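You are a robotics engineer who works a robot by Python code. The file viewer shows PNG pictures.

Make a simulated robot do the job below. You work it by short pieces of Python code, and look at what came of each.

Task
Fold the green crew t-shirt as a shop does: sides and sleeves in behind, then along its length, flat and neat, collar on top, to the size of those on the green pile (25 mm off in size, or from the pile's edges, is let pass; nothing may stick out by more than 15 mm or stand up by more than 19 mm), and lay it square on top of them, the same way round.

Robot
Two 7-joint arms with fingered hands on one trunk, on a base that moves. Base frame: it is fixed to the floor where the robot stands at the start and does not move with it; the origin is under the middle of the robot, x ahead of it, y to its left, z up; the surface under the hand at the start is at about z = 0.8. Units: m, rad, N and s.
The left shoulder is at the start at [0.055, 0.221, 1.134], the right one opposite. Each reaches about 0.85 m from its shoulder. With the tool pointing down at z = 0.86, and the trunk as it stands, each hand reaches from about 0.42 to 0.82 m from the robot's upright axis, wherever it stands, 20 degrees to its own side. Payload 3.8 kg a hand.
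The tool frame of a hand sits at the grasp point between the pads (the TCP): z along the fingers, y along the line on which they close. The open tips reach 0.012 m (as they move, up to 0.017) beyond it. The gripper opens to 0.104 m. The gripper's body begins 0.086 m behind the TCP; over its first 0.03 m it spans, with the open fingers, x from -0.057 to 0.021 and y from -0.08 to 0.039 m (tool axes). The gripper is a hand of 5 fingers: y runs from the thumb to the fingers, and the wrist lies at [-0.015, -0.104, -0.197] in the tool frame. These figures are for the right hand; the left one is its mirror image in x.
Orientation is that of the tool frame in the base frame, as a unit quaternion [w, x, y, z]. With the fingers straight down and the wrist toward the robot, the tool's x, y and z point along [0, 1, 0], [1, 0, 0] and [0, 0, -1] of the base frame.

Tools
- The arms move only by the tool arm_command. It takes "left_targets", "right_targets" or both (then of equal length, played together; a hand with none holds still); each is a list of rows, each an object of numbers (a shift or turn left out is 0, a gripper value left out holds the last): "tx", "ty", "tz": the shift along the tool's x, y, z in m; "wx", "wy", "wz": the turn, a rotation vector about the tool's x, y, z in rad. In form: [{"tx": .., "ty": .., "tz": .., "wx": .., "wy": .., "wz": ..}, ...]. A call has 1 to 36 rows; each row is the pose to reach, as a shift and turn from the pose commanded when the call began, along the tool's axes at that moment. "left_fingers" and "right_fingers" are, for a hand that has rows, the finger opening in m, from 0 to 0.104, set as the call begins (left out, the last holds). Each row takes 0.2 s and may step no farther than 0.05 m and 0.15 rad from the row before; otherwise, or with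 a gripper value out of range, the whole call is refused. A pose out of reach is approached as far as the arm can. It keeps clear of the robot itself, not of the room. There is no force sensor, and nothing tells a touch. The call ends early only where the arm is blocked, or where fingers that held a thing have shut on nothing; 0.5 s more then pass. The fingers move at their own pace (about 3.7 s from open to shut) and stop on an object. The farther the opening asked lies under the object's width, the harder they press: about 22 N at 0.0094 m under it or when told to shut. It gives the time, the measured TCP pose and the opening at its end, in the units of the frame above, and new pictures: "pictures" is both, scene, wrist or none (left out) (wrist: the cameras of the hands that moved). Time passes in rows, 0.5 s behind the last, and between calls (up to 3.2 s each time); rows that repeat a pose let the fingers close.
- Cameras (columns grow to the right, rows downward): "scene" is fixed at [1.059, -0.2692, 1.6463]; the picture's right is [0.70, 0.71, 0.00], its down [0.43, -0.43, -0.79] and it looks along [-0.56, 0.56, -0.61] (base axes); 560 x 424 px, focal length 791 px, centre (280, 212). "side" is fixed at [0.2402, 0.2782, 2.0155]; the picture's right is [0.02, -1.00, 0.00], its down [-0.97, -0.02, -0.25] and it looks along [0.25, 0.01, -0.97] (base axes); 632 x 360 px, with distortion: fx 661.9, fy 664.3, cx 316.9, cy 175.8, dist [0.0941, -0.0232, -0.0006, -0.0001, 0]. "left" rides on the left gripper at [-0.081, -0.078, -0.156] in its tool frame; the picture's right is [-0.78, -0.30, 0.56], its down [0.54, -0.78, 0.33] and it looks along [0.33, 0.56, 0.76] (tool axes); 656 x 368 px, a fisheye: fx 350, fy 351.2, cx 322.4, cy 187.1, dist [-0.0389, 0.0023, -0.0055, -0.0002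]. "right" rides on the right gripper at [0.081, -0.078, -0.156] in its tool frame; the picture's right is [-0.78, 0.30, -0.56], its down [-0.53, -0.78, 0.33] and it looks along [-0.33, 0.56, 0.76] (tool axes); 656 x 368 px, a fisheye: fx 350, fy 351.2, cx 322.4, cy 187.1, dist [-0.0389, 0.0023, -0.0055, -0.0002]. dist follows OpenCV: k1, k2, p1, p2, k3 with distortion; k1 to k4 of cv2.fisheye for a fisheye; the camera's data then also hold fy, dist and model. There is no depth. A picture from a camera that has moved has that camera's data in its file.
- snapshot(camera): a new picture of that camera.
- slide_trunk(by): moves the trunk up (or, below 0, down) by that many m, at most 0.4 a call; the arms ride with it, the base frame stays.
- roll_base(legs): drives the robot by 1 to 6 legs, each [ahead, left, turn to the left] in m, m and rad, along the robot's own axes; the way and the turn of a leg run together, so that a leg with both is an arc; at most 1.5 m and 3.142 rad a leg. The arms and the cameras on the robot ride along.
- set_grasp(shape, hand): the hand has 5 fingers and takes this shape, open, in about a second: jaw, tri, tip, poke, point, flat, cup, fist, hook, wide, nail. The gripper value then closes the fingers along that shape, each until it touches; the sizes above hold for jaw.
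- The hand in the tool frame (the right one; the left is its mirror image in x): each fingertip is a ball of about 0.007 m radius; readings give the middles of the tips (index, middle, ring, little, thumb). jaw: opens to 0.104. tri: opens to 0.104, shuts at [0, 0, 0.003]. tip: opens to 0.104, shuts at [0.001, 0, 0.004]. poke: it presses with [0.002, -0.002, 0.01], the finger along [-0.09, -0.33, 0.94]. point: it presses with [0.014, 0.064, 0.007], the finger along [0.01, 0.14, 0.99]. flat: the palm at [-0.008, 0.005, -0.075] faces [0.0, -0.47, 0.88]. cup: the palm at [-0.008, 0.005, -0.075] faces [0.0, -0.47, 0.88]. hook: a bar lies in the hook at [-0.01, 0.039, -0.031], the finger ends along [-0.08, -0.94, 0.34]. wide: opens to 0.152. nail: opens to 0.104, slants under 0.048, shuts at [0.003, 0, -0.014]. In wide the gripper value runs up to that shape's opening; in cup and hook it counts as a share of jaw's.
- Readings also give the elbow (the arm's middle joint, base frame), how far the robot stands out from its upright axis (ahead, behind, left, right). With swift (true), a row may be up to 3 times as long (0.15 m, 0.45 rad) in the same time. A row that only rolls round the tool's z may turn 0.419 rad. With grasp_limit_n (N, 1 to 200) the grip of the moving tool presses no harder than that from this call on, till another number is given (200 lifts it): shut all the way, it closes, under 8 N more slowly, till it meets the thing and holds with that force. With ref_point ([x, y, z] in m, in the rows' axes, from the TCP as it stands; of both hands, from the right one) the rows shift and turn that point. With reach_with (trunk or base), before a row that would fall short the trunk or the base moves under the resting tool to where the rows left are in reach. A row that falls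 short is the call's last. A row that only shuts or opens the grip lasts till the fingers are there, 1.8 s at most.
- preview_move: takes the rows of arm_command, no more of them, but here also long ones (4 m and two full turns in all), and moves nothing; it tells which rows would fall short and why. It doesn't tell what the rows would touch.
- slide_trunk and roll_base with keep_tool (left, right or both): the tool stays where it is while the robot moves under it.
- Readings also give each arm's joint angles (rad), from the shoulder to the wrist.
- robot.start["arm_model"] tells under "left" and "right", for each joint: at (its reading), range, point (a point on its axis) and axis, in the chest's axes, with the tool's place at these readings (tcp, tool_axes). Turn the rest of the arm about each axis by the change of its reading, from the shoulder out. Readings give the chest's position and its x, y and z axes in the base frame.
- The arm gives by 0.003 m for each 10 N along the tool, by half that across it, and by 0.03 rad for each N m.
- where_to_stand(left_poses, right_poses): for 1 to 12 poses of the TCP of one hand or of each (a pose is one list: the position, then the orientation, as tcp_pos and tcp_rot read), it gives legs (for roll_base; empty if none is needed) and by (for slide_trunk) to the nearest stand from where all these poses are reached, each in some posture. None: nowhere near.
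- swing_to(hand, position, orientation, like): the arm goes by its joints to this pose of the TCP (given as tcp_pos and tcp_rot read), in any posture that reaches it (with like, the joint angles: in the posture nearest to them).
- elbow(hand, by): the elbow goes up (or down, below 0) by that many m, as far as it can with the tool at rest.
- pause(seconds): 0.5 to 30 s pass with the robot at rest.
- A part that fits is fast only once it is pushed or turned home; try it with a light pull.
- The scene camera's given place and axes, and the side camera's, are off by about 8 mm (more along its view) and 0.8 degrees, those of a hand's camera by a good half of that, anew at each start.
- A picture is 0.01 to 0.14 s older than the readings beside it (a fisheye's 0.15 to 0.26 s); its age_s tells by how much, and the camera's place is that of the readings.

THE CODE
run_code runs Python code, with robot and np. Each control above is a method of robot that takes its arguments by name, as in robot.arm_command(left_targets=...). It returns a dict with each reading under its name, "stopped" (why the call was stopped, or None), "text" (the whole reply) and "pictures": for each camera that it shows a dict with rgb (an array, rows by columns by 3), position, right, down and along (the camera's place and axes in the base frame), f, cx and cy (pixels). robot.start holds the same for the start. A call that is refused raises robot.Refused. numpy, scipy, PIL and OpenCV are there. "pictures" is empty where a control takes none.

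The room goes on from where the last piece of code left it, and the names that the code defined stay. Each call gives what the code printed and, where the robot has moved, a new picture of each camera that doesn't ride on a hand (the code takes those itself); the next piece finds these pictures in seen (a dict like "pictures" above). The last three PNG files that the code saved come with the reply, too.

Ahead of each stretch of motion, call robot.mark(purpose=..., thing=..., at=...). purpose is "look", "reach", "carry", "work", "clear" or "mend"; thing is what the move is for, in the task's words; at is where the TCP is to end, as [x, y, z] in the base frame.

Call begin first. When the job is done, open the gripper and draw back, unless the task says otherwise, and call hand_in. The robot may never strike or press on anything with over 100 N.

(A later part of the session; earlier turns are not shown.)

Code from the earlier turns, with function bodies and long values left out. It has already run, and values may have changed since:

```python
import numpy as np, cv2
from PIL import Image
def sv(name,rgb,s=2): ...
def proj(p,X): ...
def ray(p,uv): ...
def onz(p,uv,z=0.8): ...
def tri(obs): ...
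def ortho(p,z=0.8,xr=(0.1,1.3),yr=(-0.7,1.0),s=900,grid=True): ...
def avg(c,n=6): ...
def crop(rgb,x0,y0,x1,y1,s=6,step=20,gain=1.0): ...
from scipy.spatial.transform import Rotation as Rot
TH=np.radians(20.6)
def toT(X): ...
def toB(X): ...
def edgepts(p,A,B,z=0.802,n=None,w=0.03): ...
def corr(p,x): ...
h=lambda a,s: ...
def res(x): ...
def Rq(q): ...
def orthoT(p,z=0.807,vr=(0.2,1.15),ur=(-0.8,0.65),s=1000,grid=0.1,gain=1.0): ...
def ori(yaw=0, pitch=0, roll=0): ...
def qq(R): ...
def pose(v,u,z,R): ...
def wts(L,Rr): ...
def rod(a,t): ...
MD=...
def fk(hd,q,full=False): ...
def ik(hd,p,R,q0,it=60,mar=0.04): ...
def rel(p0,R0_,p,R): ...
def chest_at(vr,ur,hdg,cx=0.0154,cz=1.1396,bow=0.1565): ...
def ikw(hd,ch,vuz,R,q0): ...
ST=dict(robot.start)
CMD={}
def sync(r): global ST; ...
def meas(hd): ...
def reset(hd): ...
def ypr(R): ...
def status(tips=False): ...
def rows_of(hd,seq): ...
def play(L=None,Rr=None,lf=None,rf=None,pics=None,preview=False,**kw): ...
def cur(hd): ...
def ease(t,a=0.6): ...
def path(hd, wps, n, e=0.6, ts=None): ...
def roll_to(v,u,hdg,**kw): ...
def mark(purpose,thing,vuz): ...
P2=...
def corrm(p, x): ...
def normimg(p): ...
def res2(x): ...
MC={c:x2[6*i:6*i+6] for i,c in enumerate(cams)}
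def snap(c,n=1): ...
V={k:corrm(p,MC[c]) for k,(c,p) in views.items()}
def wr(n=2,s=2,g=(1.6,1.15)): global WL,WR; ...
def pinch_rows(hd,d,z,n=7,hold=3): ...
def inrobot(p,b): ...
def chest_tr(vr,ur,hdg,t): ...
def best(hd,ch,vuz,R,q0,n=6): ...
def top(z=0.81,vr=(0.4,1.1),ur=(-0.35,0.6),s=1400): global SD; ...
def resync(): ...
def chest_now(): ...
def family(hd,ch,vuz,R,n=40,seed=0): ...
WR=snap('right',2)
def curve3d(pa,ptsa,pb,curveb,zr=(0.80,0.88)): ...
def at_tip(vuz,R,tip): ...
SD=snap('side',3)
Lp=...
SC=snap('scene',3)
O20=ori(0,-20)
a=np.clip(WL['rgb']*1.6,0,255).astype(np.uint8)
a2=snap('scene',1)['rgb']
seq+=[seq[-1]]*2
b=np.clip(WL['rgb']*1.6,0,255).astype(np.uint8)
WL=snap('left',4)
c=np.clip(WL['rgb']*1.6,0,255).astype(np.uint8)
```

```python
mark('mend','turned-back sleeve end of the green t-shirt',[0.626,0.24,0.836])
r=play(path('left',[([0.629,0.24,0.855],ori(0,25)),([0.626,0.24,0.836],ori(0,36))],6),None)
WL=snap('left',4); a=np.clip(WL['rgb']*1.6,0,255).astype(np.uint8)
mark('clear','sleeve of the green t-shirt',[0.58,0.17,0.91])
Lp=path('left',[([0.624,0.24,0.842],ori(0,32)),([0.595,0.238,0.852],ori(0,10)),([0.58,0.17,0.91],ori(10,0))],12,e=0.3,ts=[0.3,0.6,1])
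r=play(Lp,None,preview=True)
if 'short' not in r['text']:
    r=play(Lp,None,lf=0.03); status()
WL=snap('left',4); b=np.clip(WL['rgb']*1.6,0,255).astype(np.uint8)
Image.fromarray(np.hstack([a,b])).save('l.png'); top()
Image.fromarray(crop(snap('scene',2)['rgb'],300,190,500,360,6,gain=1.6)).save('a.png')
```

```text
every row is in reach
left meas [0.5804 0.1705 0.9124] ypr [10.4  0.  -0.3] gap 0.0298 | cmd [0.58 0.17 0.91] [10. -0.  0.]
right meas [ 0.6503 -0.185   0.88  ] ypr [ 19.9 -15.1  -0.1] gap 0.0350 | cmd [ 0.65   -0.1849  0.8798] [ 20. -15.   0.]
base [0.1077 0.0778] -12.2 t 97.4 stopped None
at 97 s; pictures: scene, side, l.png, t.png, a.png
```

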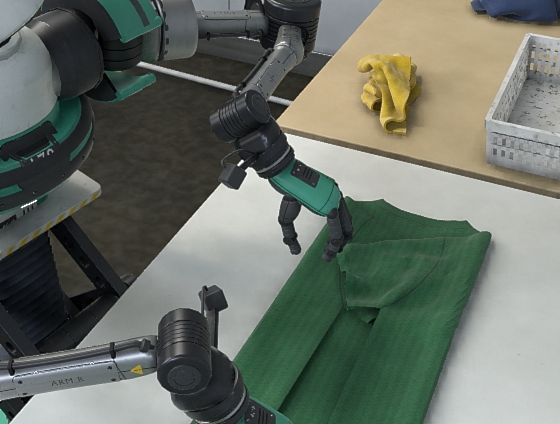

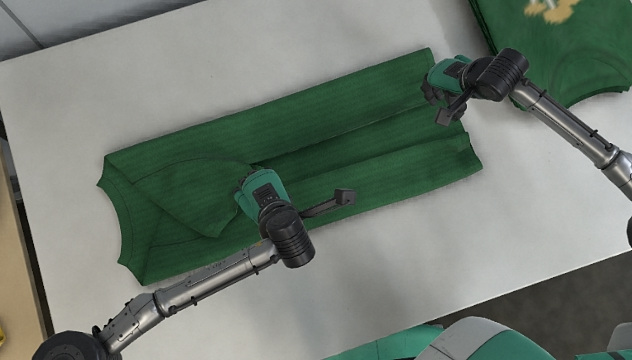

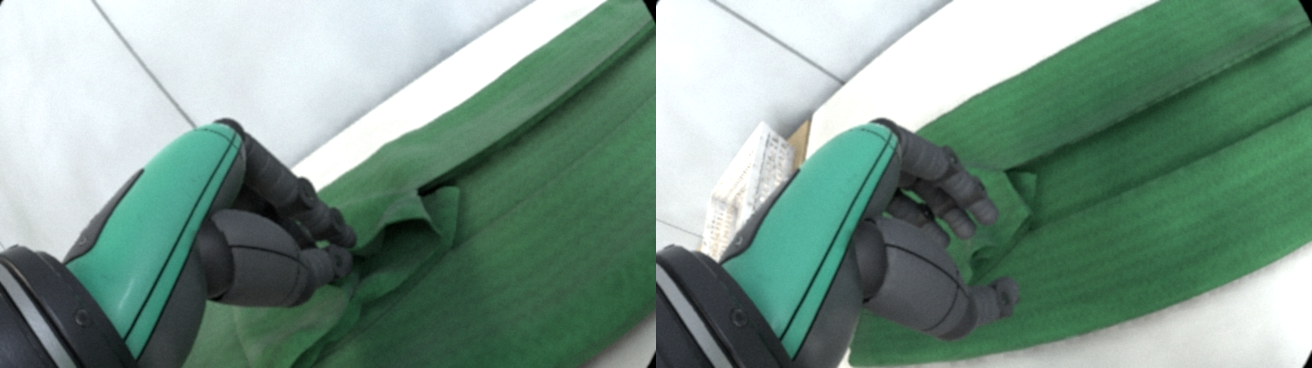

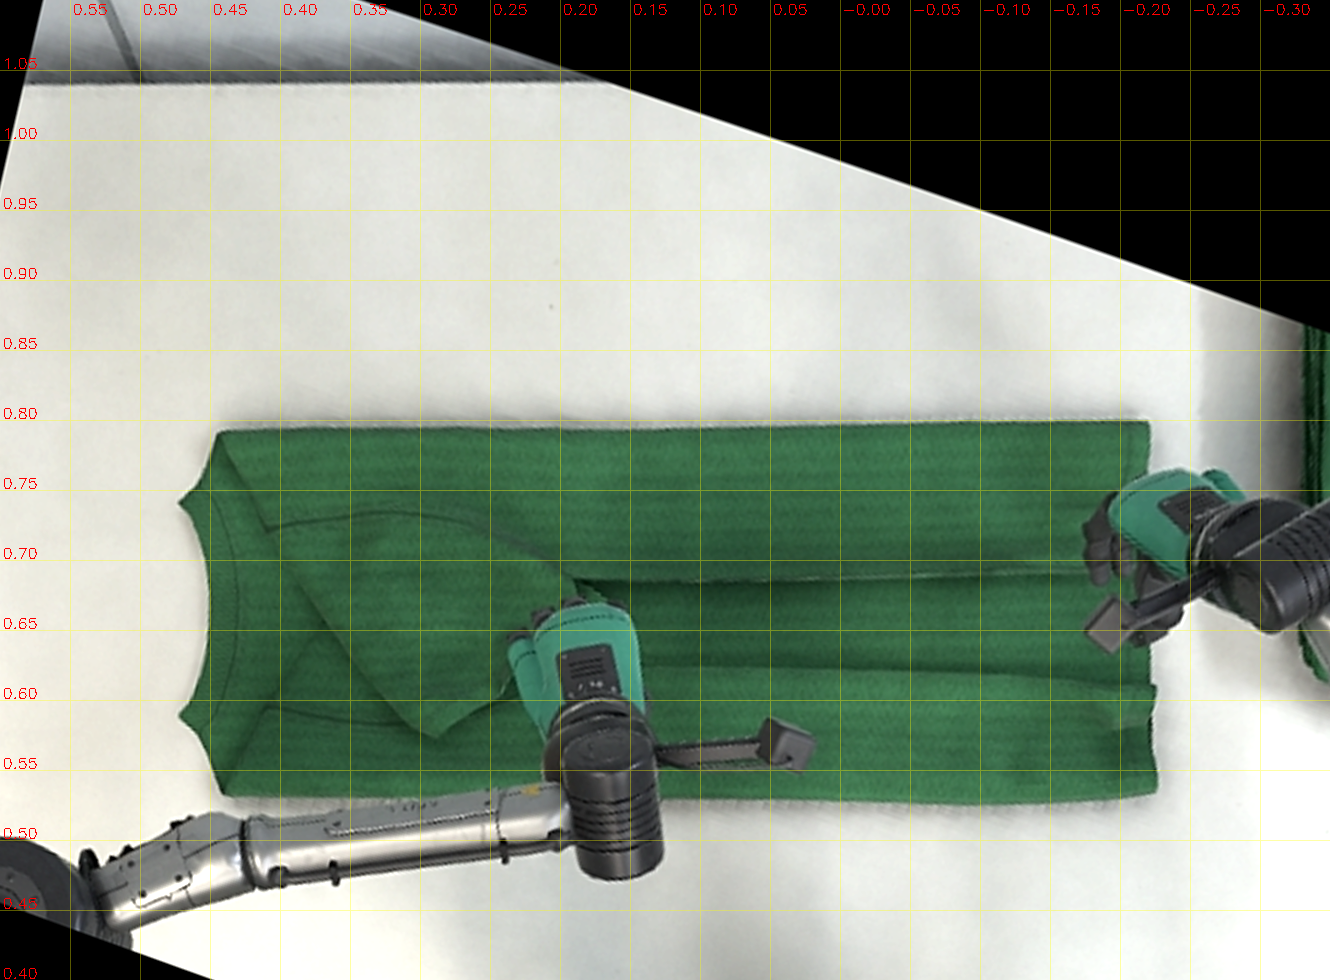

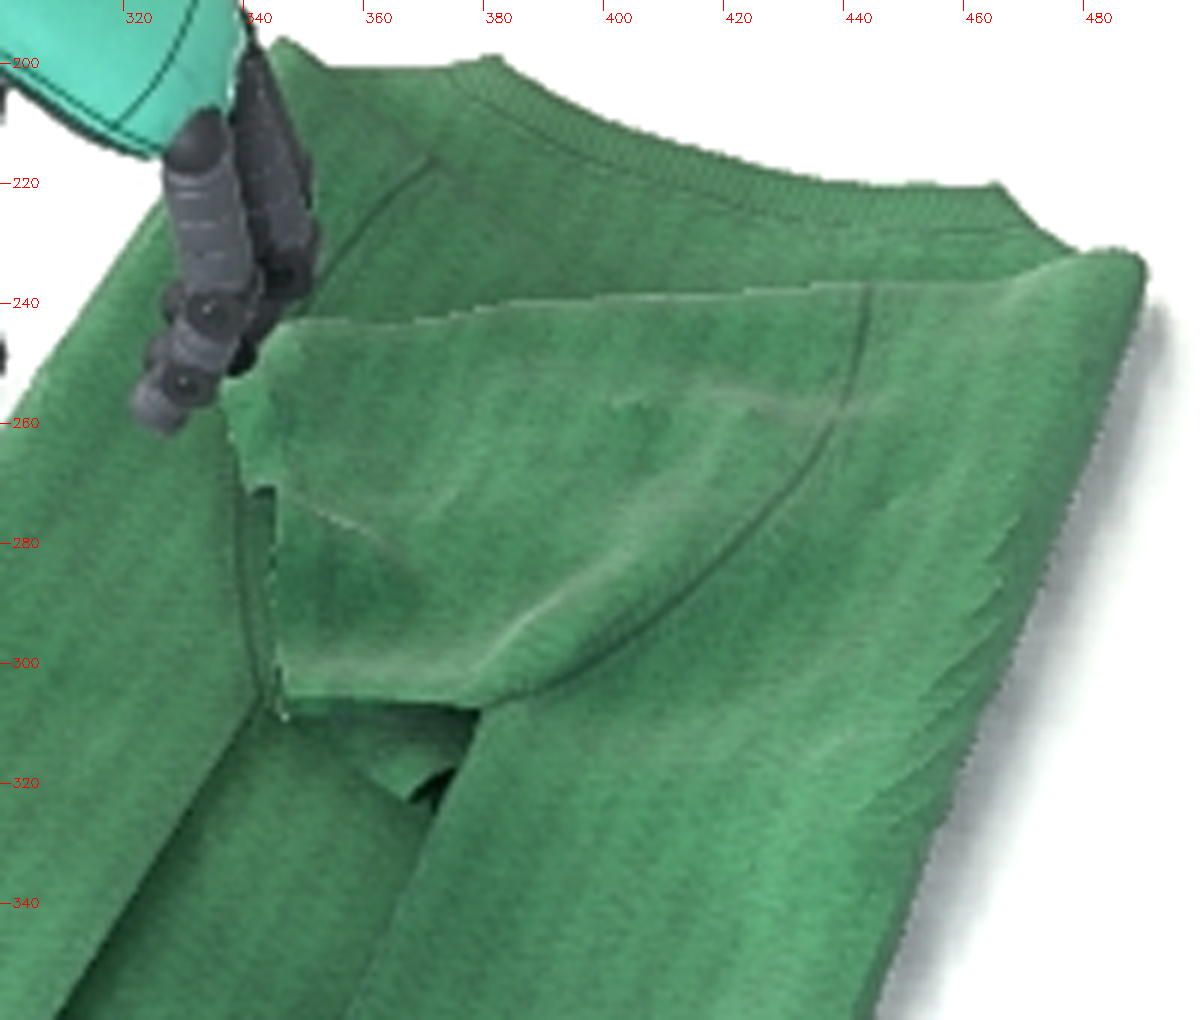

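```python
status(); print(ST['left_joint angles'],ST['right_joint angles'],ST['trunk travel left (down, up)'])
l2=corrm(P2['left'],MC['left'])
for z in(0.0,0.04): print('foot',z,toT(onz(l2,[h((828,678),2),h((830,702),2),h((760,690),2),h((670,725),2),h((745,722),2)],z))[:,:2].round(3).tolist())
for z in(0.1,0.25): print('base',z,(toT(onz(l2,[h((1115,690),2),h((1090,690),2),h((1140,603),2),h((1145,630),2),h((1200,560),2),h((1300,460),2)],z))[:,:2]-[0.03,-0.06]).round(3).tolist())
Image.fromarray(crop(P2['left']['rgb'],300,200,656,368,4,gain=2.6)).save('a.png')
def chest_tr(vr,ur,hdg,t):
    tt=[-0.21,-0.14,-0.1,0,0.06,0.2]
    return chest_at(vr,ur,hdg,np.interp(t,tt,[0.11,0.0762,0.058,0.0154,-0.003,-0.02]),np.interp(t,tt,[0.9,0.9831,1.0296,1.1396,1.2015,1.34]),np.interp(t,tt,[0.52,0.379,0.307,0.1565,0.09,0.0]))
def segd(a,b,c,d):
    s=np.linspace(0,1,12)[:,None]; return np.linalg.norm((a+(b-a)*s)[:,None]-(c+(d-c)*s)[None],axis=2).min()
def caps(hd,q):
    p,R,pts,_=fk(hd,q,True); sx=1 if hd=='right' else -1
    return [(pts[1],pts[3],0.05),(pts[3],pts[5],0.035),(pts[5],pts[5],0.06),(pts[5],p+R@[-0.015*sx,0,-0.06],0.045),(p+R@[0.081*sx,-0.078,-0.156],)*2+(0.027,)]
def clear(ql,qr): return min(segd(a,b,c,d)-r1-r2 for a,b,r1 in caps('left',ql) for c,d,r2 in caps('right',qr))
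def track(hd,q,steps):
    for ch,p,R in steps: q,e,pts=ikw(hd,ch,p,R,q)
    return q,e,toT(ch[0]+ch[1]@pts[3])
qL0=[1.3,0.9,-1.2,1.6,0.6,-1.2,0.5]; qR0=[1.3,0.9,-1.2,1.6,0.8,-1.2,0.4]
for hdg,ur in((15,0.3),(25,0.28),(37,0.27),(50,0.25)):
  for t in(0,-0.1):
    ch=chest_tr(0.09,ur,hdg,t)
    a=track('left',qL0,[(ch,[0.552,0.415,0.812],ori(y,0)) for y in(hdg,-30,-60,-90)]); b=track('right',qR0,[(ch,[0.774,0.415,0.812],ori(y,0)) for y in(hdg,-30,-60,-90)])
    print(hdg,t,'L',round(a[1],3),a[0].round(2),a[2].round(2),'R',round(b[1],3),b[0].round(2),b[2].round(2),'clear',round(clear(a[0],b[0]),3))
```

```text
left meas [0.5804 0.1705 0.9124] ypr [10.4  0.  -0.3] gap 0.0298 | cmd [0.58 0.17 0.91] [10. -0.  0.]
right meas [ 0.6503 -0.185   0.88  ] ypr [ 19.9 -15.1  -0.1] gap 0.0350 | cmd [ 0.65   -0.1849  0.8798] [ 20. -15.   0.]
base [0.1077 0.0778] -12.2 t 97.4 stopped None
[1.478, 1.108, -1.407, 2.356, 0.806, -1.632, 1.599] [1.429, 0.663, -1.251, 1.461, 1.248, -1.299, 0.194] [-0.213, 0.243]
foot 0.0 [[0.364, 0.549], [0.328, 0.56], [0.39, 0.659], [0.391, 0.834], [0.351, 0.702]]
foot 0.04 [[0.361, 0.535], [0.326, 0.545], [0.386, 0.64], [0.387, 0.808], [0.348, 0.682]]
base 0.1 [[0.131, 0.239], [0.149, 0.267], [0.212, 0.166], [0.179, 0.174], [0.213, 0.071], [0.229, -0.122]]
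base 0.25 [[0.151, 0.242], [0.166, 0.266], [0.218, 0.182], [0.19, 0.189], [0.219, 0.103], [0.232, -0.059]]
15 0 L 0.0 [ 1.2   0.48 -1.21  1.49  1.64 -1.24 -1.  ] [0.29 0.7  1.01] R 0.078 [ 1.52 -0.34 -1.16  0.07  0.52 -1.75  2.23] [0.42 0.29 1.09] clear 0.014
15 -0.1 L 0.0 [ 1.56  0.59 -1.21  1.76  1.77 -1.3  -0.75] [0.33 0.74 0.95] R 0.033 [ 1.88 -0.36 -1.63  0.07  1.1  -1.91  2.17] [0.46 0.31 1.02] clear 0.02
25 0 L 0.0 [ 1.26  0.25 -1.25  1.26  1.66 -1.31 -1.14] [0.27 0.65 1.01] R 0.056 [ 1.46 -0.05 -1.14  0.37  0.56 -1.9   2.33] [0.47 0.26 1.07] clear 0.03
25 -0.1 L 0.0 [ 1.6   0.35 -1.25  1.56  1.79 -1.36 -0.87] [0.3  0.7  0.95] R 0.013 [ 1.88 -0.1  -1.64  0.29  1.17 -1.97  2.29] [0.51 0.29 1.02] clear 0.033
37 0 L 0.0 [ 1.33 -0.09 -1.31  0.93  1.71 -1.36 -1.32] [0.25 0.6  1.03] R 0.019 [ 1.49  0.17 -1.33  0.37  0.85 -1.89  2.37] [0.51 0.28 1.07] clear 0.038
37 -0.1 L 0.0 [ 1.65  0.03 -1.31  1.28  1.83 -1.4  -1.03] [0.27 0.66 0.96] R 0.0 [ 2.04  0.39 -1.99  0.86  1.6  -1.97  2.58] [0.57 0.25 1.05] clear 0.064
50 0 L 0.1 [ 1.41 -0.36 -1.38  0.41  1.79 -1.45 -1.61] [0.22 0.54 1.06] R 0.0 [ 1.54  0.54 -1.64  0.65  1.25 -1.88  2.54] [0.56 0.27 1.08] clear 0.118
50 -0.1 L 0.0 [ 1.72 -0.33 -1.36  0.87  1.91 -1.47 -1.27] [0.25 0.59 0.98] R 0.002 [ 2.14  0.77 -2.06  1.15  1.61 -1.97  2.71] [0.61 0.23 1.06] clear 0.072
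at 97 s; pictures: a.png
```

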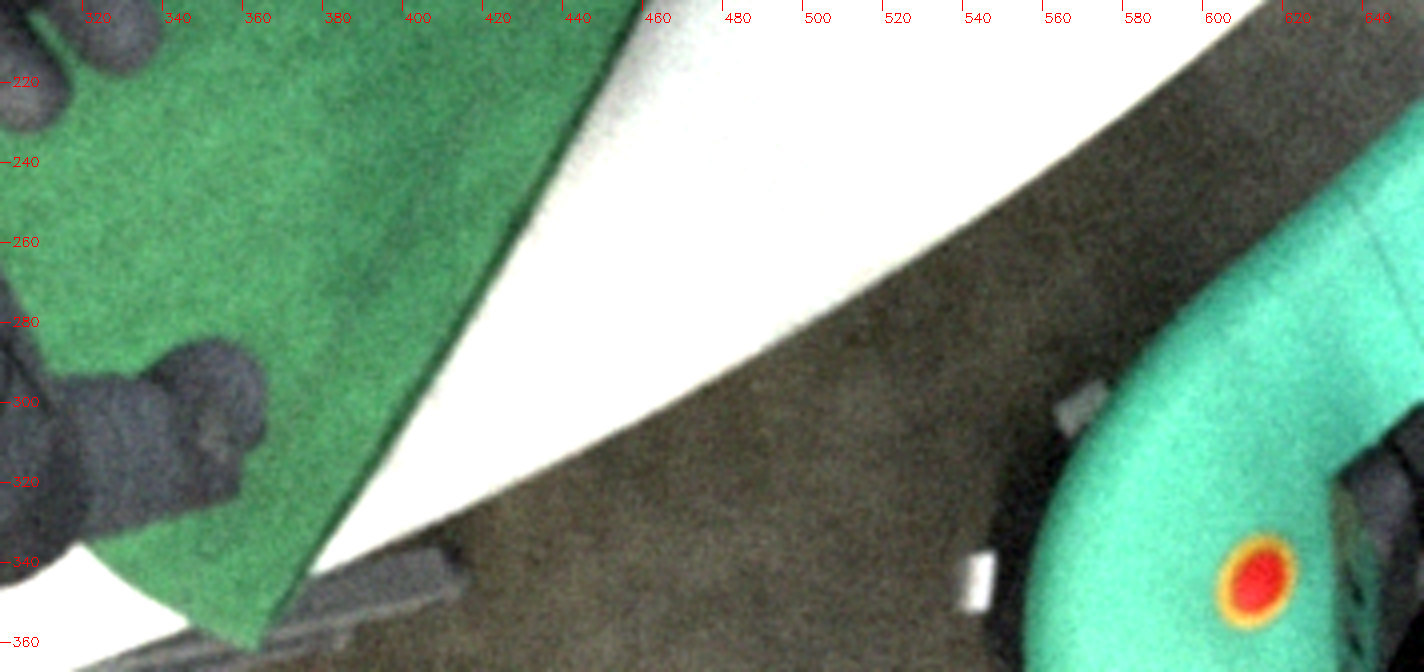

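```python
def oriw(yaw,pitch,lean=0):
    # lean: tips swing toward +v (wrist toward the robot), about the table's u axis
    return Rot.from_euler('z',TH)*Rot.from_euler('y',-np.radians(lean))*Rot.from_euler('z',-TH)*ori(yaw,pitch)
def marg(hd,q): r=MD[hd]['rng']; m=np.minimum(q-r[:,0],r[:,1]-q); m[3]=min(q[3]-0.45,r[3,1]-q[3]); return m.min(),int(m.argmin())+1
def run_plan(plan,show=True):
    ql=np.array(qL0);qr=np.array(qR0); ch=plan[0][0]
    for y in(20,-20,-55):
        ql=ikw('left',ch,plan[0][1],ori(y,0),ql)[0]; qr=ikw('right',ch,plan[0][3],ori(y,0),qr)[0]
    for ch,pl,Rl,pr,Rr in plan:
        ql,el,pa=ikw('left',ch,pl,Rl,ql); qr,er,pb=ikw('right',ch,pr,Rr,qr)
        ml,mr=marg('left',ql),marg('right',qr)
        print('  u%.2f z%.2f L e%.3f m%.2f(j%d) elb z%.2f | R e%.3f m%.2f(j%d) elb z%.2f | clear %.3f'%(pl[1],pl[2],el,ml[0],ml[1],(ch[0]+ch[1]@pa[3])[2],er,mr[0],mr[1],(ch[0]+ch[1]@pb[3])[2],clear(ql,qr)))
def st_(ch,u,z,p,lean,yl=-90,yr=-82): return (ch,[0.552,u,z],oriw(yl,p,lean),[0.774,u,z],oriw(yr,p,lean))
for hdg,ur,t in((42,0.25,-0.08),(45,0.25,-0.05),(38,0.27,-0.08)):
    print(hdg,ur,t); c1=chest_tr(0.085,ur,hdg,t); c2=chest_tr(0.085,-0.05,hdg,t); c3=chest_tr(0.085,-0.33,hdg,t)
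    run_plan([st_(c1,0.415,0.812,0,0),st_(c1,0.37,0.89,-10,5),st_(c1,0.31,0.97,-20,10),st_(c1,0.26,1.02,-25,14),st_(c2,0.26,1.02,-25,14),st_(c2,0.13,1.09,-35,15),st_(c2,0.03,1.02,-45,14),st_(c3,0.03,1.02,-45,14),st_(c3,-0.1,0.92,-58,6),st_(c3,-0.17,0.855,-65,0)])
```

```text
42 0.25 -0.08
  u0.41 z0.81 L e0.000 m0.29(j2) elb z0.98 | R e0.000 m0.08(j6) elb z1.06 | clear 0.058
  u0.37 z0.89 L e0.000 m0.22(j2) elb z1.05 | R e0.000 m0.09(j6) elb z1.10 | clear 0.063
  u0.31 z0.97 L e0.005 m0.04(j2) elb z1.12 | R e0.002 m0.04(j6) elb z1.11 | clear 0.068
  u0.26 z1.02 L e0.089 m0.04(j2) elb z1.18 | R e0.018 m0.04(j6) elb z1.10 | clear 0.068
  u0.26 z1.02 L e0.000 m0.41(j6) elb z1.13 | R e0.000 m-0.01(j4) elb z1.13 | clear 0.053
  u0.13 z1.09 L e0.000 m0.15(j2) elb z1.19 | R e0.000 m0.11(j6) elb z1.16 | clear 0.077
  u0.03 z1.02 L e0.094 m0.04(j2) elb z1.19 | R e0.000 m0.22(j6) elb z1.08 | clear 0.096
  u0.03 z1.02 L e0.000 m0.39(j6) elb z1.15 | R e0.000 m0.20(j4) elb z1.12 | clear 0.079
  u-0.10 z0.92 L e0.000 m0.07(j2) elb z1.12 | R e0.000 m0.47(j7) elb z1.04 | clear 0.085
  u-0.17 z0.85 L e0.146 m0.04(j2) elb z1.05 | R e0.000 m0.65(j7) elb z1.01 | clear 0.118
45 0.25 -0.05
  u0.41 z0.81 L e0.000 m0.15(j2) elb z1.01 | R e0.000 m0.11(j6) elb z1.07 | clear 0.058
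  u0.37 z0.89 L e0.000 m0.12(j2) elb z1.07 | R e0.000 m0.12(j6) elb z1.12 | clear 0.063
  u0.31 z0.97 L e0.044 m0.04(j2) elb z1.15 | R e0.000 m0.06(j6) elb z1.12 | clear 0.069
  u0.26 z1.02 L e0.116 m0.04(j2) elb z1.20 | R e0.011 m0.04(j6) elb z1.11 | clear 0.074
  u0.26 z1.02 L e0.000 m0.40(j2) elb z1.15 | R e0.000 m0.16(j6) elb z1.16 | clear 0.064
  u0.13 z1.09 L e0.000 m0.10(j2) elb z1.21 | R e0.000 m0.14(j6) elb z1.18 | clear 0.077
  u0.03 z1.02 L e0.122 m0.04(j2) elb z1.21 | R e0.000 m0.28(j6) elb z1.10 | clear 0.108
  u0.03 z1.02 L e0.000 m0.38(j2) elb z1.17 | R e0.000 m0.31(j4) elb z1.14 | clear 0.082
  u-0.10 z0.92 L e0.033 m0.04(j2) elb z1.12 | R e0.000 m0.49(j7) elb z1.06 | clear 0.087
  u-0.17 z0.85 L e0.192 m0.04(j2) elb z1.05 | R e0.000 m0.70(j7) elb z1.04 | clear 0.145
38 0.27 -0.08
  u0.41 z0.81 L e0.000 m0.38(j2) elb z0.98 | R e0.000 m0.09(j6) elb z1.06 | clear 0.057
  u0.37 z0.89 L e0.000 m0.28(j2) elb z1.04 | R e0.000 m0.11(j6) elb z1.11 | clear 0.063
  u0.31 z0.97 L e0.000 m0.08(j2) elb z1.12 | R e0.000 m0.06(j6) elb z1.11 | clear 0.069
  u0.26 z1.02 L e0.073 m0.04(j2) elb z1.18 | R e0.008 m0.04(j6) elb z1.11 | clear 0.065
  u0.26 z1.02 L e0.000 m0.42(j6) elb z1.13 | R e0.012 m-0.38(j4) elb z1.13 | clear 0.027
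  u0.13 z1.09 L e0.000 m0.26(j2) elb z1.19 | R e0.521 m-0.38(j4) elb z1.17 | clear -0.022
  u0.03 z1.02 L e0.048 m0.04(j2) elb z1.18 | R e0.606 m-0.38(j4) elb z1.28 | clear 0.072
  u0.03 z1.02 L e0.000 m0.39(j6) elb z1.15 | R e0.588 m-0.38(j4) elb z1.28 | clear 0.122
  u-0.10 z0.92 L e0.000 m0.18(j2) elb z1.12 | R e0.662 m-0.38(j4) elb z1.28 | clear 0.168
  u-0.17 z0.85 L e0.096 m0.04(j2) elb z1.06 | R e0.725 m-0.38(j4) elb z1.28 | clear 0.208
at 97 s; pictures: none, as the robot has not moved
```

```python
for h2,u2,u3,t in((25,0.13,-0.16,-0.08),(28,0.11,-0.19,-0.08),(22,0.14,-0.15,-0.1)):
    print(h2,u2,u3,t); c1=chest_tr(0.085,0.25,42,t); c2=chest_tr(0.09,u2,h2,t); c3=chest_tr(0.09,u3,h2,t)
    A=(0.30,0.96,-22,10); B=(0.06,1.035,-42,16)
    run_plan([st_(c1,0.415,0.812,0,0),st_(c1,0.37,0.88,-10,5),st_(c1,*A),st_(c2,*A),st_(c2,0.21,1.04,-28,15),st_(c2,0.13,1.09,-35,17),st_(c2,*B),st_(c3,*B),st_(c3,-0.03,0.97,-52,12),st_(c3,-0.11,0.905,-60,6),st_(c3,-0.17,0.855,-65,0)])
```

```text
25 0.13 -0.16 -0.08
  u0.41 z0.81 L e0.000 m0.29(j2) elb z0.98 | R e0.000 m0.08(j6) elb z1.06 | clear 0.058
  u0.37 z0.88 L e0.000 m0.22(j2) elb z1.04 | R e0.000 m0.10(j6) elb z1.10 | clear 0.063
  u0.30 z0.96 L e0.027 m0.04(j2) elb z1.13 | R e0.000 m0.05(j6) elb z1.09 | clear 0.068
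  u0.30 z0.96 L e0.000 m0.52(j6) elb z1.10 | R e0.000 m0.19(j6) elb z1.12 | clear 0.063
  u0.21 z1.04 L e0.000 m0.45(j2) elb z1.16 | R e0.000 m0.19(j6) elb z1.16 | clear 0.064
  u0.13 z1.09 L e0.000 m0.11(j2) elb z1.20 | R e0.000 m0.16(j6) elb z1.16 | clear 0.055
  u0.06 z1.03 L e0.122 m0.04(j2) elb z1.20 | R e0.000 m0.24(j6) elb z1.10 | clear 0.074
  u0.06 z1.03 L e0.000 m0.36(j6) elb z1.17 | R e0.000 m0.34(j6) elb z1.14 | clear 0.077
  u-0.03 z0.97 L e0.000 m0.34(j6) elb z1.17 | R e0.000 m0.49(j6) elb z1.08 | clear 0.077
  u-0.11 z0.91 L e0.043 m0.04(j2) elb z1.11 | R e0.000 m0.59(j6) elb z1.04 | clear 0.068
  u-0.17 z0.85 L e0.198 m0.04(j2) elb z1.05 | R e0.000 m0.61(j6) elb z1.01 | clear 0.108
28 0.11 -0.19 -0.08
  u0.41 z0.81 L e0.000 m0.29(j2) elb z0.98 | R e0.000 m0.08(j6) elb z1.06 | clear 0.058
  u0.37 z0.88 L e0.000 m0.22(j2) elb z1.04 | R e0.000 m0.10(j6) elb z1.10 | clear 0.063
  u0.30 z0.96 L e0.027 m0.04(j2) elb z1.13 | R e0.000 m0.05(j6) elb z1.09 | clear 0.068
  u0.30 z0.96 L e0.000 m0.51(j6) elb z1.10 | R e0.000 m0.19(j6) elb z1.12 | clear 0.065
  u0.21 z1.04 L e0.000 m0.43(j2) elb z1.16 | R e0.000 m0.18(j6) elb z1.16 | clear 0.068
  u0.13 z1.09 L e0.000 m0.10(j2) elb z1.20 | R e0.000 m0.14(j6) elb z1.15 | clear 0.060
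  u0.06 z1.03 L e0.117 m0.04(j2) elb z1.20 | R e0.000 m0.22(j6) elb z1.09 | clear 0.077
  u0.06 z1.03 L e0.000 m0.37(j6) elb z1.17 | R e0.000 m0.33(j6) elb z1.14 | clear 0.078
  u-0.03 z0.97 L e0.000 m0.35(j6) elb z1.16 | R e0.000 m0.48(j6) elb z1.08 | clear 0.082
  u-0.11 z0.91 L e0.029 m0.04(j2) elb z1.11 | R e0.000 m0.60(j6) elb z1.04 | clear 0.071
  u-0.17 z0.85 L e0.182 m0.04(j2) elb z1.05 | R e0.000 m0.63(j6) elb z1.01 | clear 0.107
22 0.14 -0.15 -0.1
  u0.41 z0.81 L e0.000 m0.30(j2) elb z0.97 | R e0.000 m0.06(j6) elb z1.06 | clear 0.058
  u0.37 z0.88 L e0.000 m0.22(j2) elb z1.03 | R e0.000 m0.07(j6) elb z1.09 | clear 0.063
  u0.30 z0.96 L e0.030 m0.04(j2) elb z1.12 | R e0.007 m0.04(j6) elb z1.08 | clear 0.068
  u0.30 z0.96 L e0.000 m0.49(j6) elb z1.09 | R e0.000 m0.17(j6) elb z1.11 | clear 0.058
  u0.21 z1.04 L e0.000 m0.40(j6) elb z1.15 | R e0.000 m0.17(j6) elb z1.15 | clear 0.059
  u0.13 z1.09 L e0.000 m0.12(j2) elb z1.19 | R e0.000 m0.14(j6) elb z1.15 | clear 0.049
  u0.06 z1.03 L e0.114 m0.04(j2) elb z1.19 | R e0.000 m0.22(j6) elb z1.09 | clear 0.071
  u0.06 z1.03 L e0.000 m0.31(j6) elb z1.16 | R e0.000 m0.31(j6) elb z1.13 | clear 0.072
  u-0.03 z0.97 L e0.000 m0.30(j6) elb z1.16 | R e0.000 m0.46(j6) elb z1.07 | clear 0.076
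  u-0.11 z0.91 L e0.020 m0.04(j2) elb z1.11 | R e0.000 m0.55(j6) elb z1.02 | clear 0.060
  u-0.17 z0.85 L e0.175 m0.04(j2) elb z1.05 | R e0.000 m0.56(j6) elb z1.00 | clear 0.093
at 97 s; pictures: none, as the robot has not moved
```

```python
mark('reach','shoulders of the green t-shirt',[0.552,0.415,0.88])
r=sync(robot.slide_trunk(by=-0.08,keep_tool='both')); resync(); status()
def from_stand(vuz,yaw,S):
    # pose that rides from the present stand to vuz/yaw at stand S
    b=ST['robot x, y, heading']; bt=toT([b[0],b[1],0]); h0=b[2]-TH; d=h0-np.radians(S[2])
    return bt+Rot.from_euler('z',d).apply(np.array(vuz)-[S[0],S[1],0]), yaw+np.degrees(d)
S1=(0.08,0.25,42)
pr,yr=from_stand([0.774,0.39,0.92],-80,S1); print(pr,yr)
Lp=path('left',[([0.56,0.30,0.915],ori(-40,0)),([0.552,0.415,0.89],ori(-90,0))],22,e=0.4)
Rp=path('right',[([0.68,-0.27,0.94],ori(-45,-5)),(pr,ori(yr,0))],22,e=0.4,ts=[0.42,1])
r=play(Lp,Rp,preview=True)
```

```text
left meas [0.5811 0.1704 0.9131] ypr [10.3  0.1 -0.4] gap 0.0298 | cmd [0.5811 0.1704 0.9119] [10. -0.  0.]
right meas [ 0.6499 -0.1852  0.8814] ypr [ 19.9 -14.9  -0.1] gap 0.0350 | cmd [ 0.6499 -0.1852  0.8808] [ 20. -15.   0.]
base [0.1076 0.0778] -12.2 t 99.4 stopped None
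[ 0.6273 -0.4029  0.92  ] -134.1775204115769
left hand would fall short: row 5, 6, 7 (row 5: joint 4 at its end (1 is at the shoulder); short by 0.012 m and 0.07 rad; another posture of the arm reaches the last pose; with reach_with the robot looks for a place from which the rows are in reach)
at 99 s; pictures: scene, side
```

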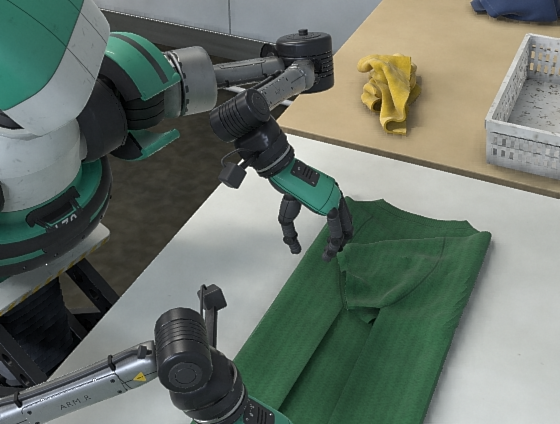

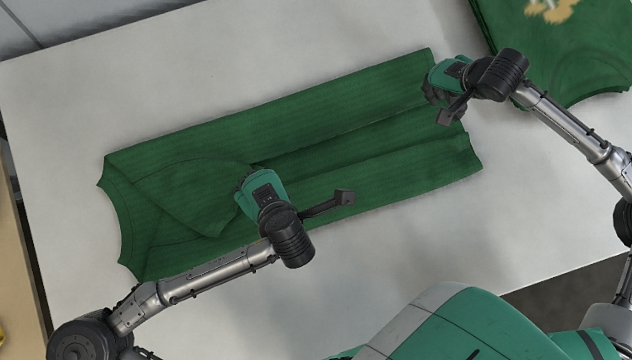

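```python
Lp=path('left',[([0.60,0.29,0.915],ori(-40,0)),([0.556,0.415,0.89],ori(-90,0))],22,e=0.4)
r=play(Lp,Rp,preview=True)
if 'short' not in r['text']:
    r=play(Lp,Rp,lf=0.036,rf=0.036); status(); print(ST['left_joint angles'],ST['right_joint angles'],toT(ST['left_elbow']),toT(ST['right_elbow']))
    PILE_R=snap('right',3); sv('r.png',PILE_R['rgb']); top()
```

```text
every row is in reach
left meas [0.5539 0.4145 0.8896] ypr [-89.8   0.2   0.1] gap 0.0347 | cmd [0.556 0.415 0.89 ] [-90.  -0.   0.]
right meas [ 0.6279 -0.4032  0.9191] ypr [-134.3    0.    -0.1] gap 0.0369 | cmd [ 0.6273 -0.4029  0.92  ] [-134.2   -0.     0. ]
base [0.1077 0.0778] -12.2 t 104.3 stopped None
[1.717, 1.857, -1.346, 1.868, 2.267, -1.503, -1.333] [2.222, 0.539, -2.079, 0.99, 1.592, -2.009, 2.405] [0.2432 0.5645 1.0561] [ 0.3614 -0.3376  1.1261]
at 104 s; pictures: scene, side, r.png, t.png
```

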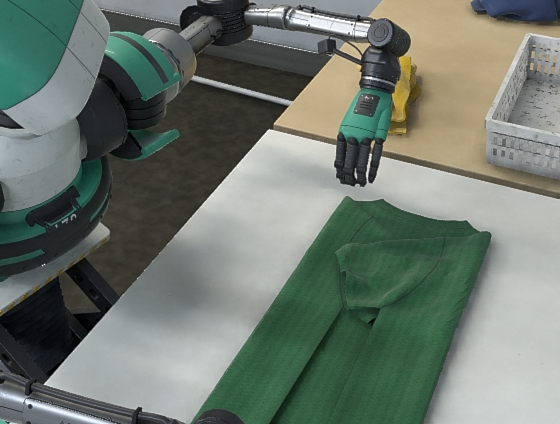

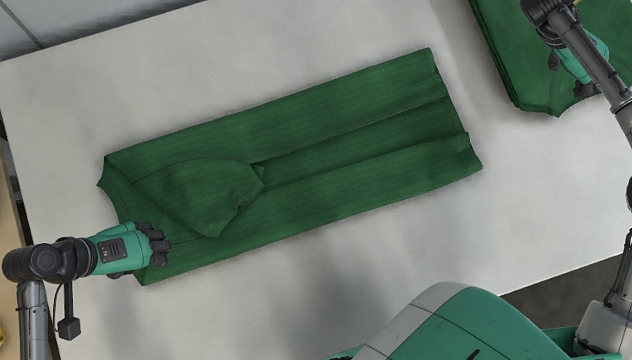

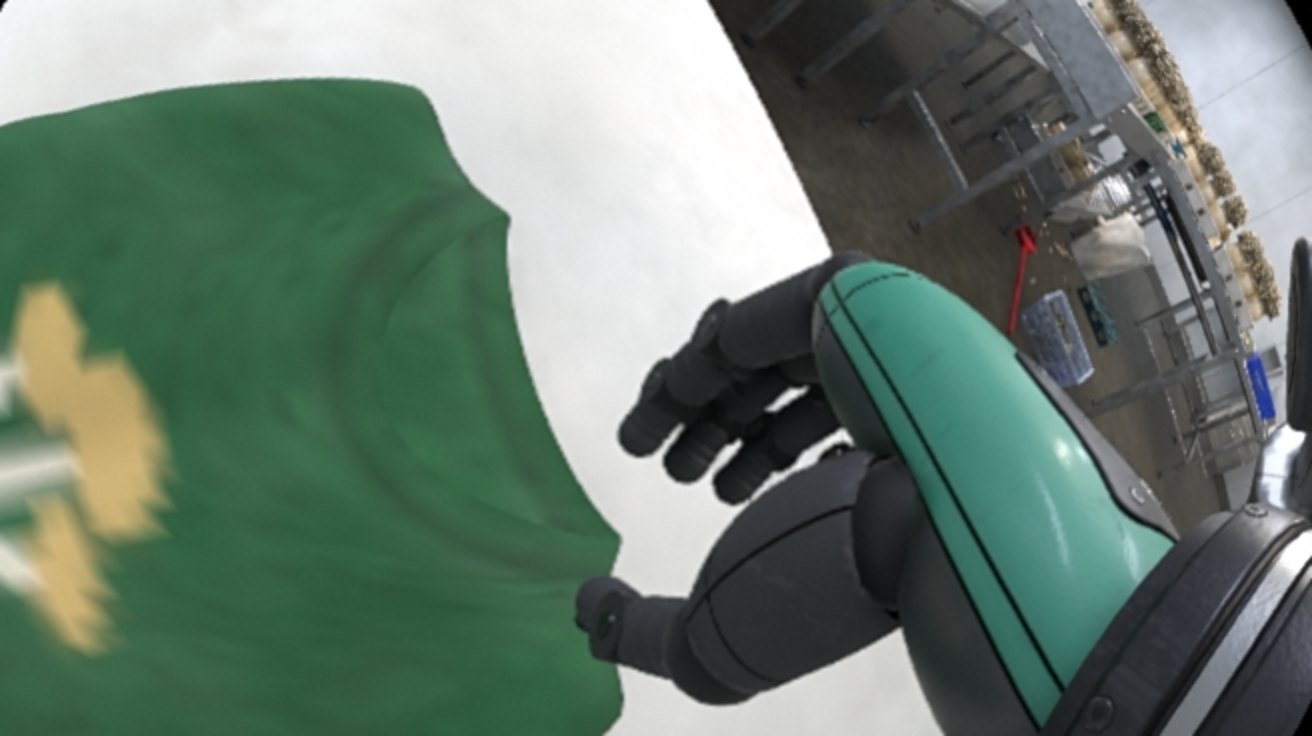

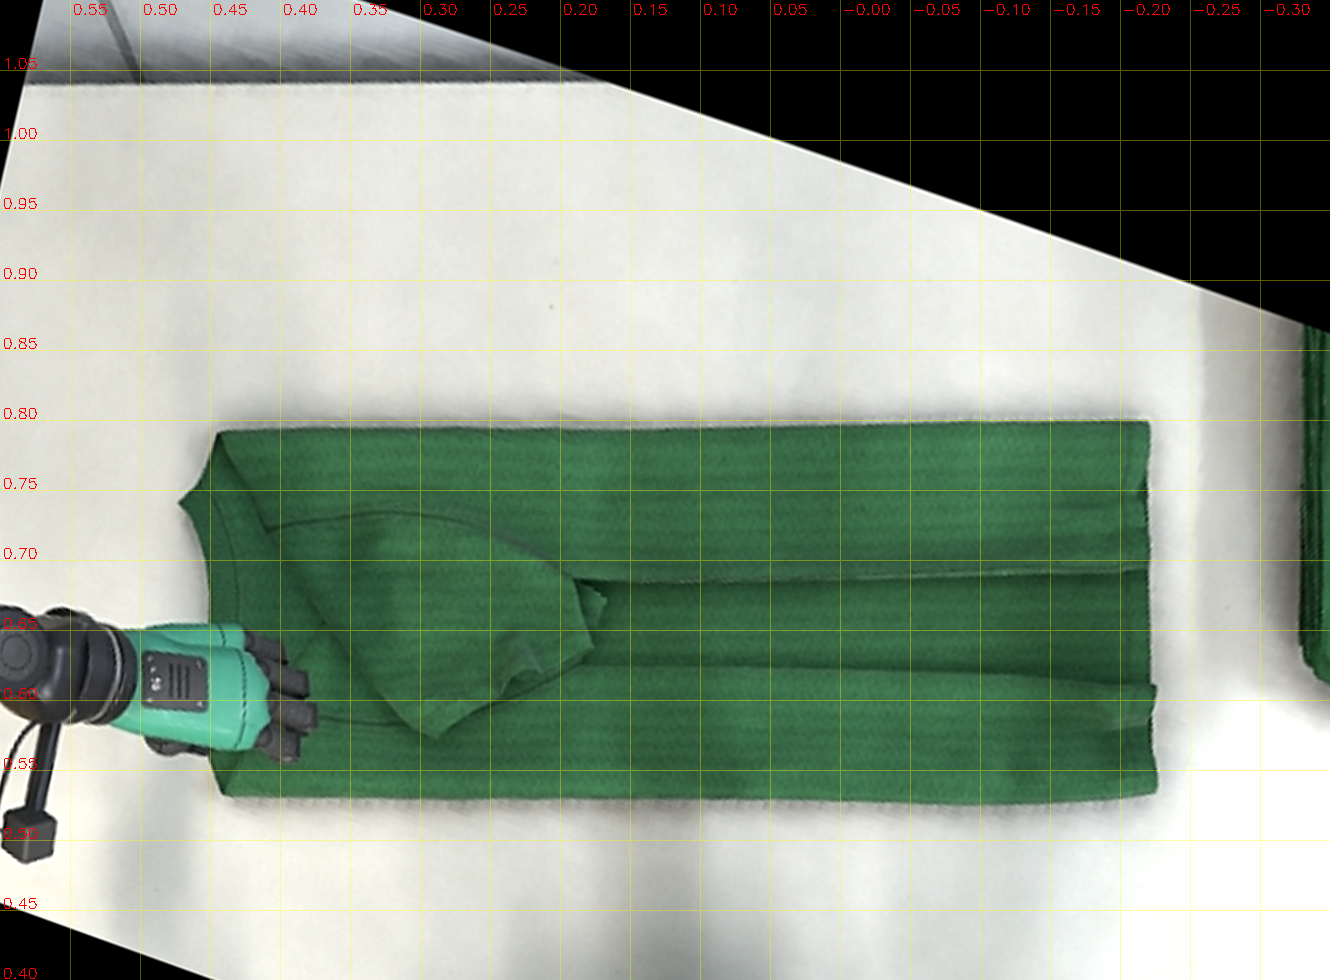

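```python
def roll_path(stands,**kw):
    b=np.array(ST['robot x, y, heading'],float); legs=[]
    for v,u,hdg in stands:
        g=toB([v,u,0])[:2]-b[:2]; dth=TH+np.radians(hdg)-b[2]; c,s=np.cos(b[2]),np.sin(b[2]); d=np.array([c*g[0]+s*g[1],-s*g[0]+c*g[1]])
        if abs(dth)>1e-3: d=np.linalg.solve(np.array([[np.sin(dth),-(1-np.cos(dth))],[1-np.cos(dth),np.sin(dth)]])/dth,d)
        legs.append([float(d[0]),float(d[1]),float(dth)]); b=np.r_[b[:2]+g,b[2]+dth]
    b0=np.array(ST['robot x, y, heading']); r=sync(robot.roll_base(legs=legs,**kw)); b1=np.array(ST['robot x, y, heading'])
    kt=kw.get('keep_tool')
    for hd in('left','right'):
        if kt not in(hd,'both'): CMD[hd]=(CMD[hd][0],Rot.from_euler('z',b1[2]-b0[2])*CMD[hd][1])
    resync(); return r
for a,b in(((556,112.5),h((622,540),2)),((631.5,85),h((511,218),2))):
    X,e=tri([(V['side0'],a),(PILE_R,b)]); print('pile collar tip',toT(X).round(4),e)
Image.fromarray(orthoT(PILE_R,0.853,(0.5,1.0),(-0.7,-0.25),2000,0.05,1.2)).save('a.png')
mark('reach','shoulders of the green t-shirt',[0.553,0.415,0.84])
r=roll_path([(0.075,0.15,10),S1],keep_tool='left'); status(); print(ST['left_joint angles'],ST['right_joint angles'])
YL,YR=-90,-82
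Lp=path('left',[([0.553,0.417,0.84],ori(YL,1.5))],5); Rp=path('right',[([0.772,0.417,0.84],ori(YR,1.5))],5)
r=play(Lp+[([0.553,0.417,0.81],ori(YL,1.5))],Rp+[([0.772,0.417,0.81],ori(YR,1.5))],preview=True)
if 'short' not in r['text'] and not ST['stopped']:
    r=play(Lp,Rp); status(True); wr()
```

```text
pile collar tip [ 0.5833 -0.3901  0.8353] [array([1.6, 0.2]), array([-1. ,  3.5])]
pile collar tip [ 0.5871 -0.5369  0.8407] [array([-0.3,  0.1]), array([ 0. , -0.5])]
left meas [0.5559 0.4111 0.8897] ypr [-89.7   0.2  -0. ] gap 0.0347 | cmd [0.5559 0.4111 0.8885] [-90.  -0.   0.]
right meas [0.7692 0.3902 0.9193] ypr [-79.9  -0.   -0.1] gap 0.0369 | cmd [0.7692 0.3902 0.9187] [-79.7  -0.    0. ]
base [0.0754 0.2423] 42.3 t 112.8 stopped None
[1.836, -0.166, -1.389, 0.929, 2.059, -1.475, -1.204] [2.225, 0.543, -2.077, 0.997, 1.59, -2.011, 2.407]
every row is in reach
left meas [0.5531 0.4168 0.8416] ypr [-89.6   1.8   0.1] gap 0.0347 | cmd [0.553 0.417 0.84 ] [-90.    1.5   0. ]
   tips [[-0.0069, 0.025, 0.0044], [0.0109, 0.0251, 0.0042], [0.0285, 0.0258, -0.0007], [0.0414, 0.0276, -0.0118], [0.0001, -0.0262, 0.0036]]
right meas [0.7717 0.4169 0.8406] ypr [-82.1   1.4  -0. ] gap 0.0369 | cmd [0.772 0.417 0.84 ] [-82.    1.5  -0. ]
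   tips [[0.0063, 0.0251, 0.0042], [-0.0104, 0.0248, 0.0042], [-0.0281, 0.0252, -0.0003], [-0.0429, 0.0271, -0.0118], [0.0002, -0.026, 0.0032]]
base [0.0754 0.2423] 42.3 t 114.3 stopped None
at 114 s; pictures: scene, side, a.png, l.png, r.png
```

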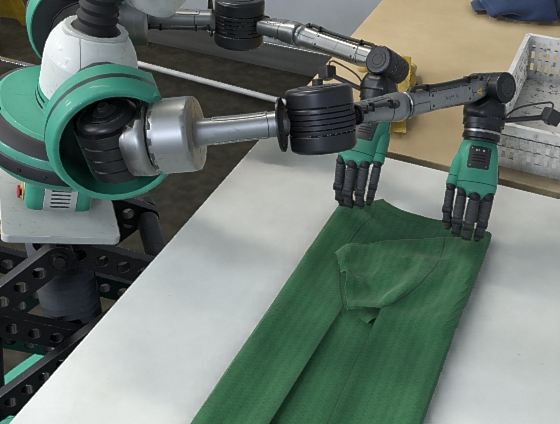

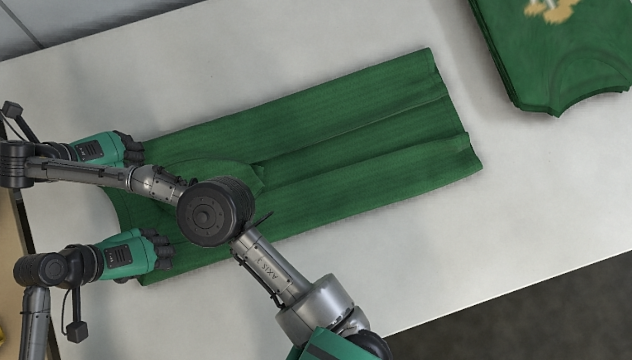

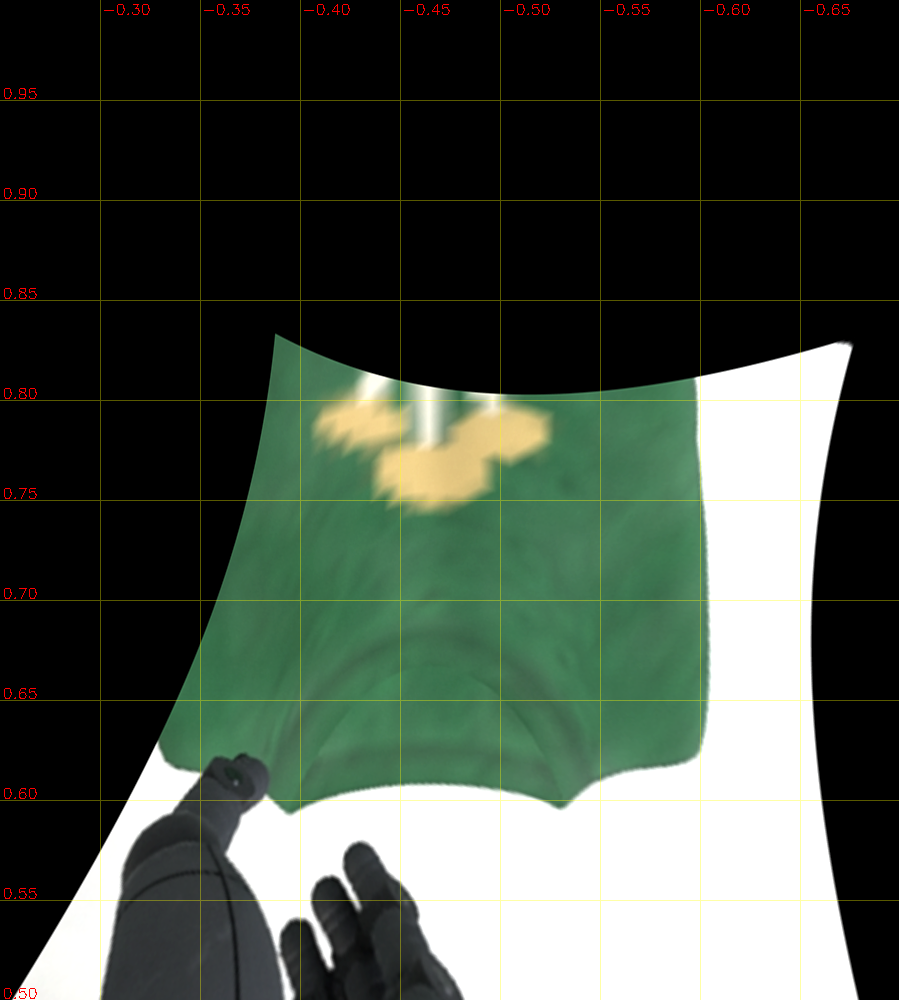

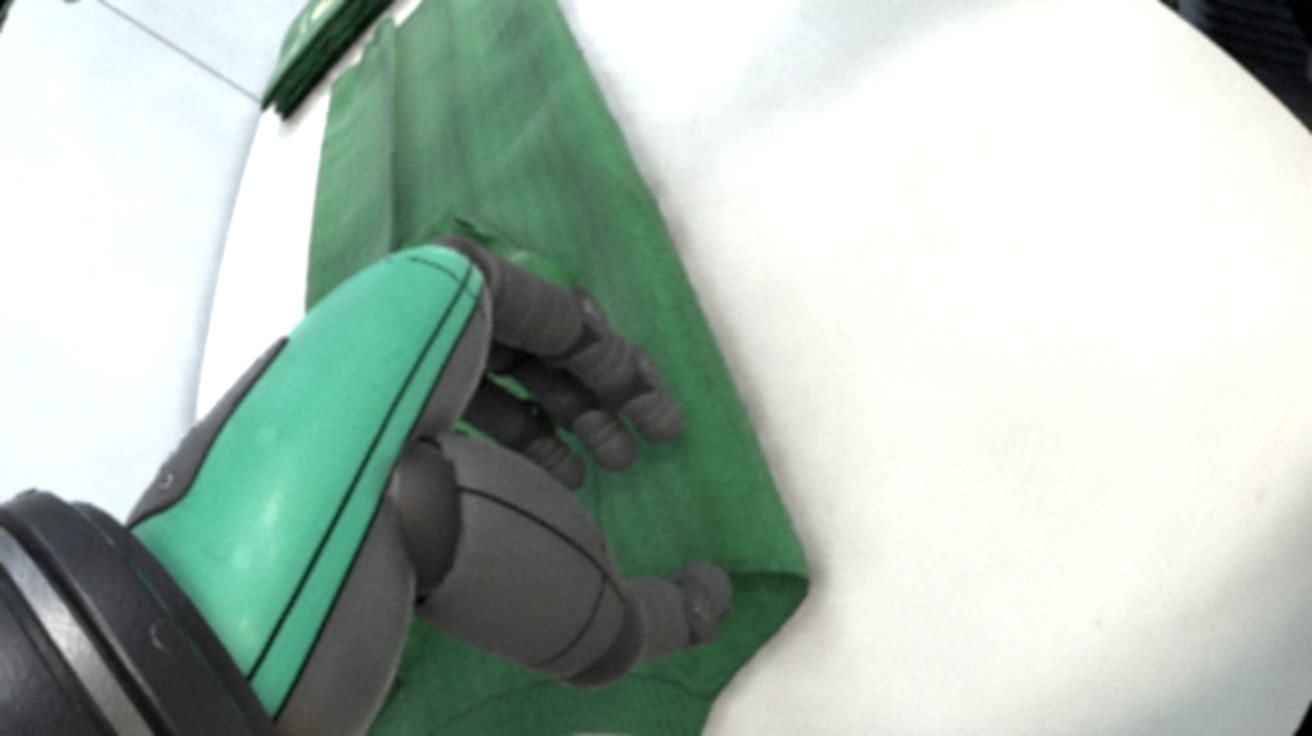

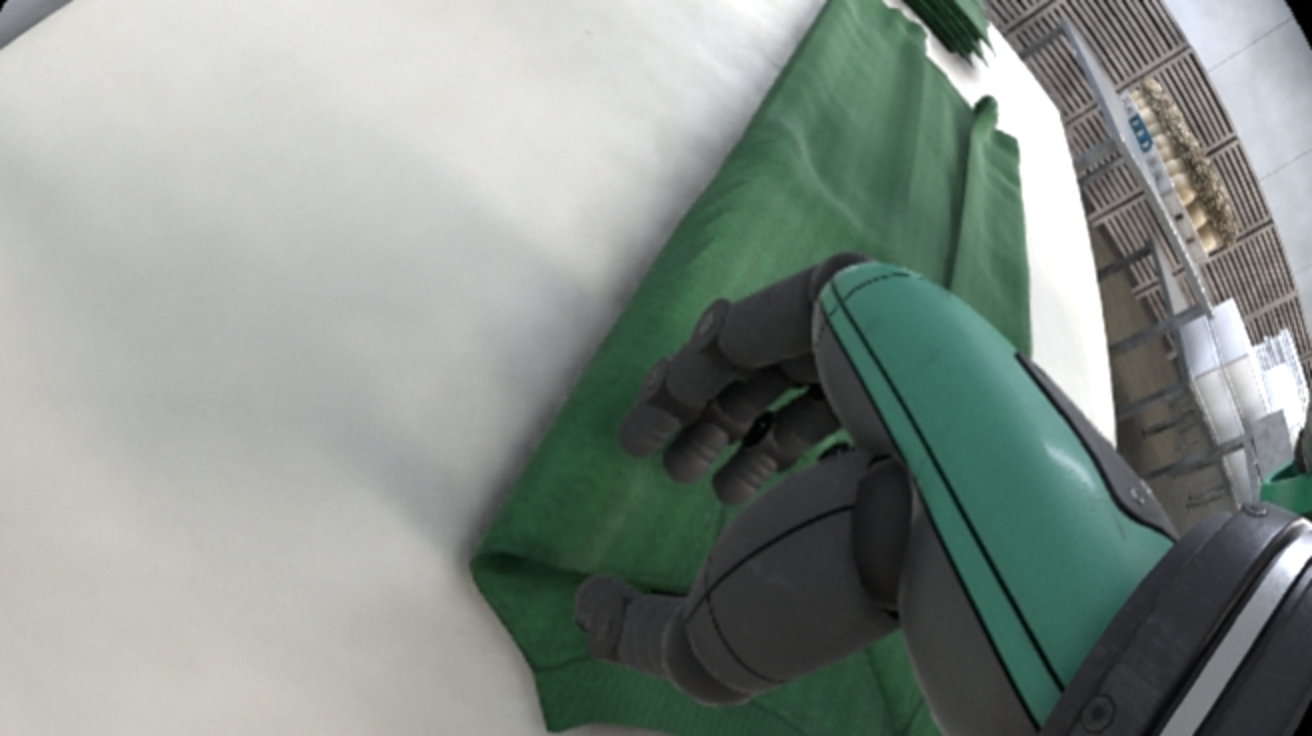

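```python
print('L',toT(onz(WL,[h((808,585),2),h((745,665),2),h((716,695),2)],0.805))[:,:2].round(4).tolist())
print('R',toT(onz(WR,[h((472,570),2),h((532,665),2),h((548,730),2)],0.805))[:,:2].round(4).tolist())
resync()
r=play(path('left',[([0.553,0.417,0.8105],ori(YL,3))],4),path('right',[([0.772,0.418,0.8105],ori(YR,3))],4)); status(); wr()
```

```text
L [[0.5344, 0.4467], [0.5618, 0.4608], [0.5743, 0.466]]
R [[0.7946, 0.4466], [0.7647, 0.4604], [0.7506, 0.4753]]
left meas [0.5528 0.4166 0.8124] ypr [-89.6   3.2   0.2] gap 0.0347 | cmd [0.553  0.417  0.8105] [-90.   3.   0.]
right meas [0.772  0.4182 0.8146] ypr [-82.    2.9  -0. ] gap 0.0375 | cmd [0.772  0.418  0.8105] [-82.   3.   0.]
base [0.0754 0.2423] 42.3 t 115.5 stopped None
at 116 s; pictures: scene, side, l.png, r.png
```

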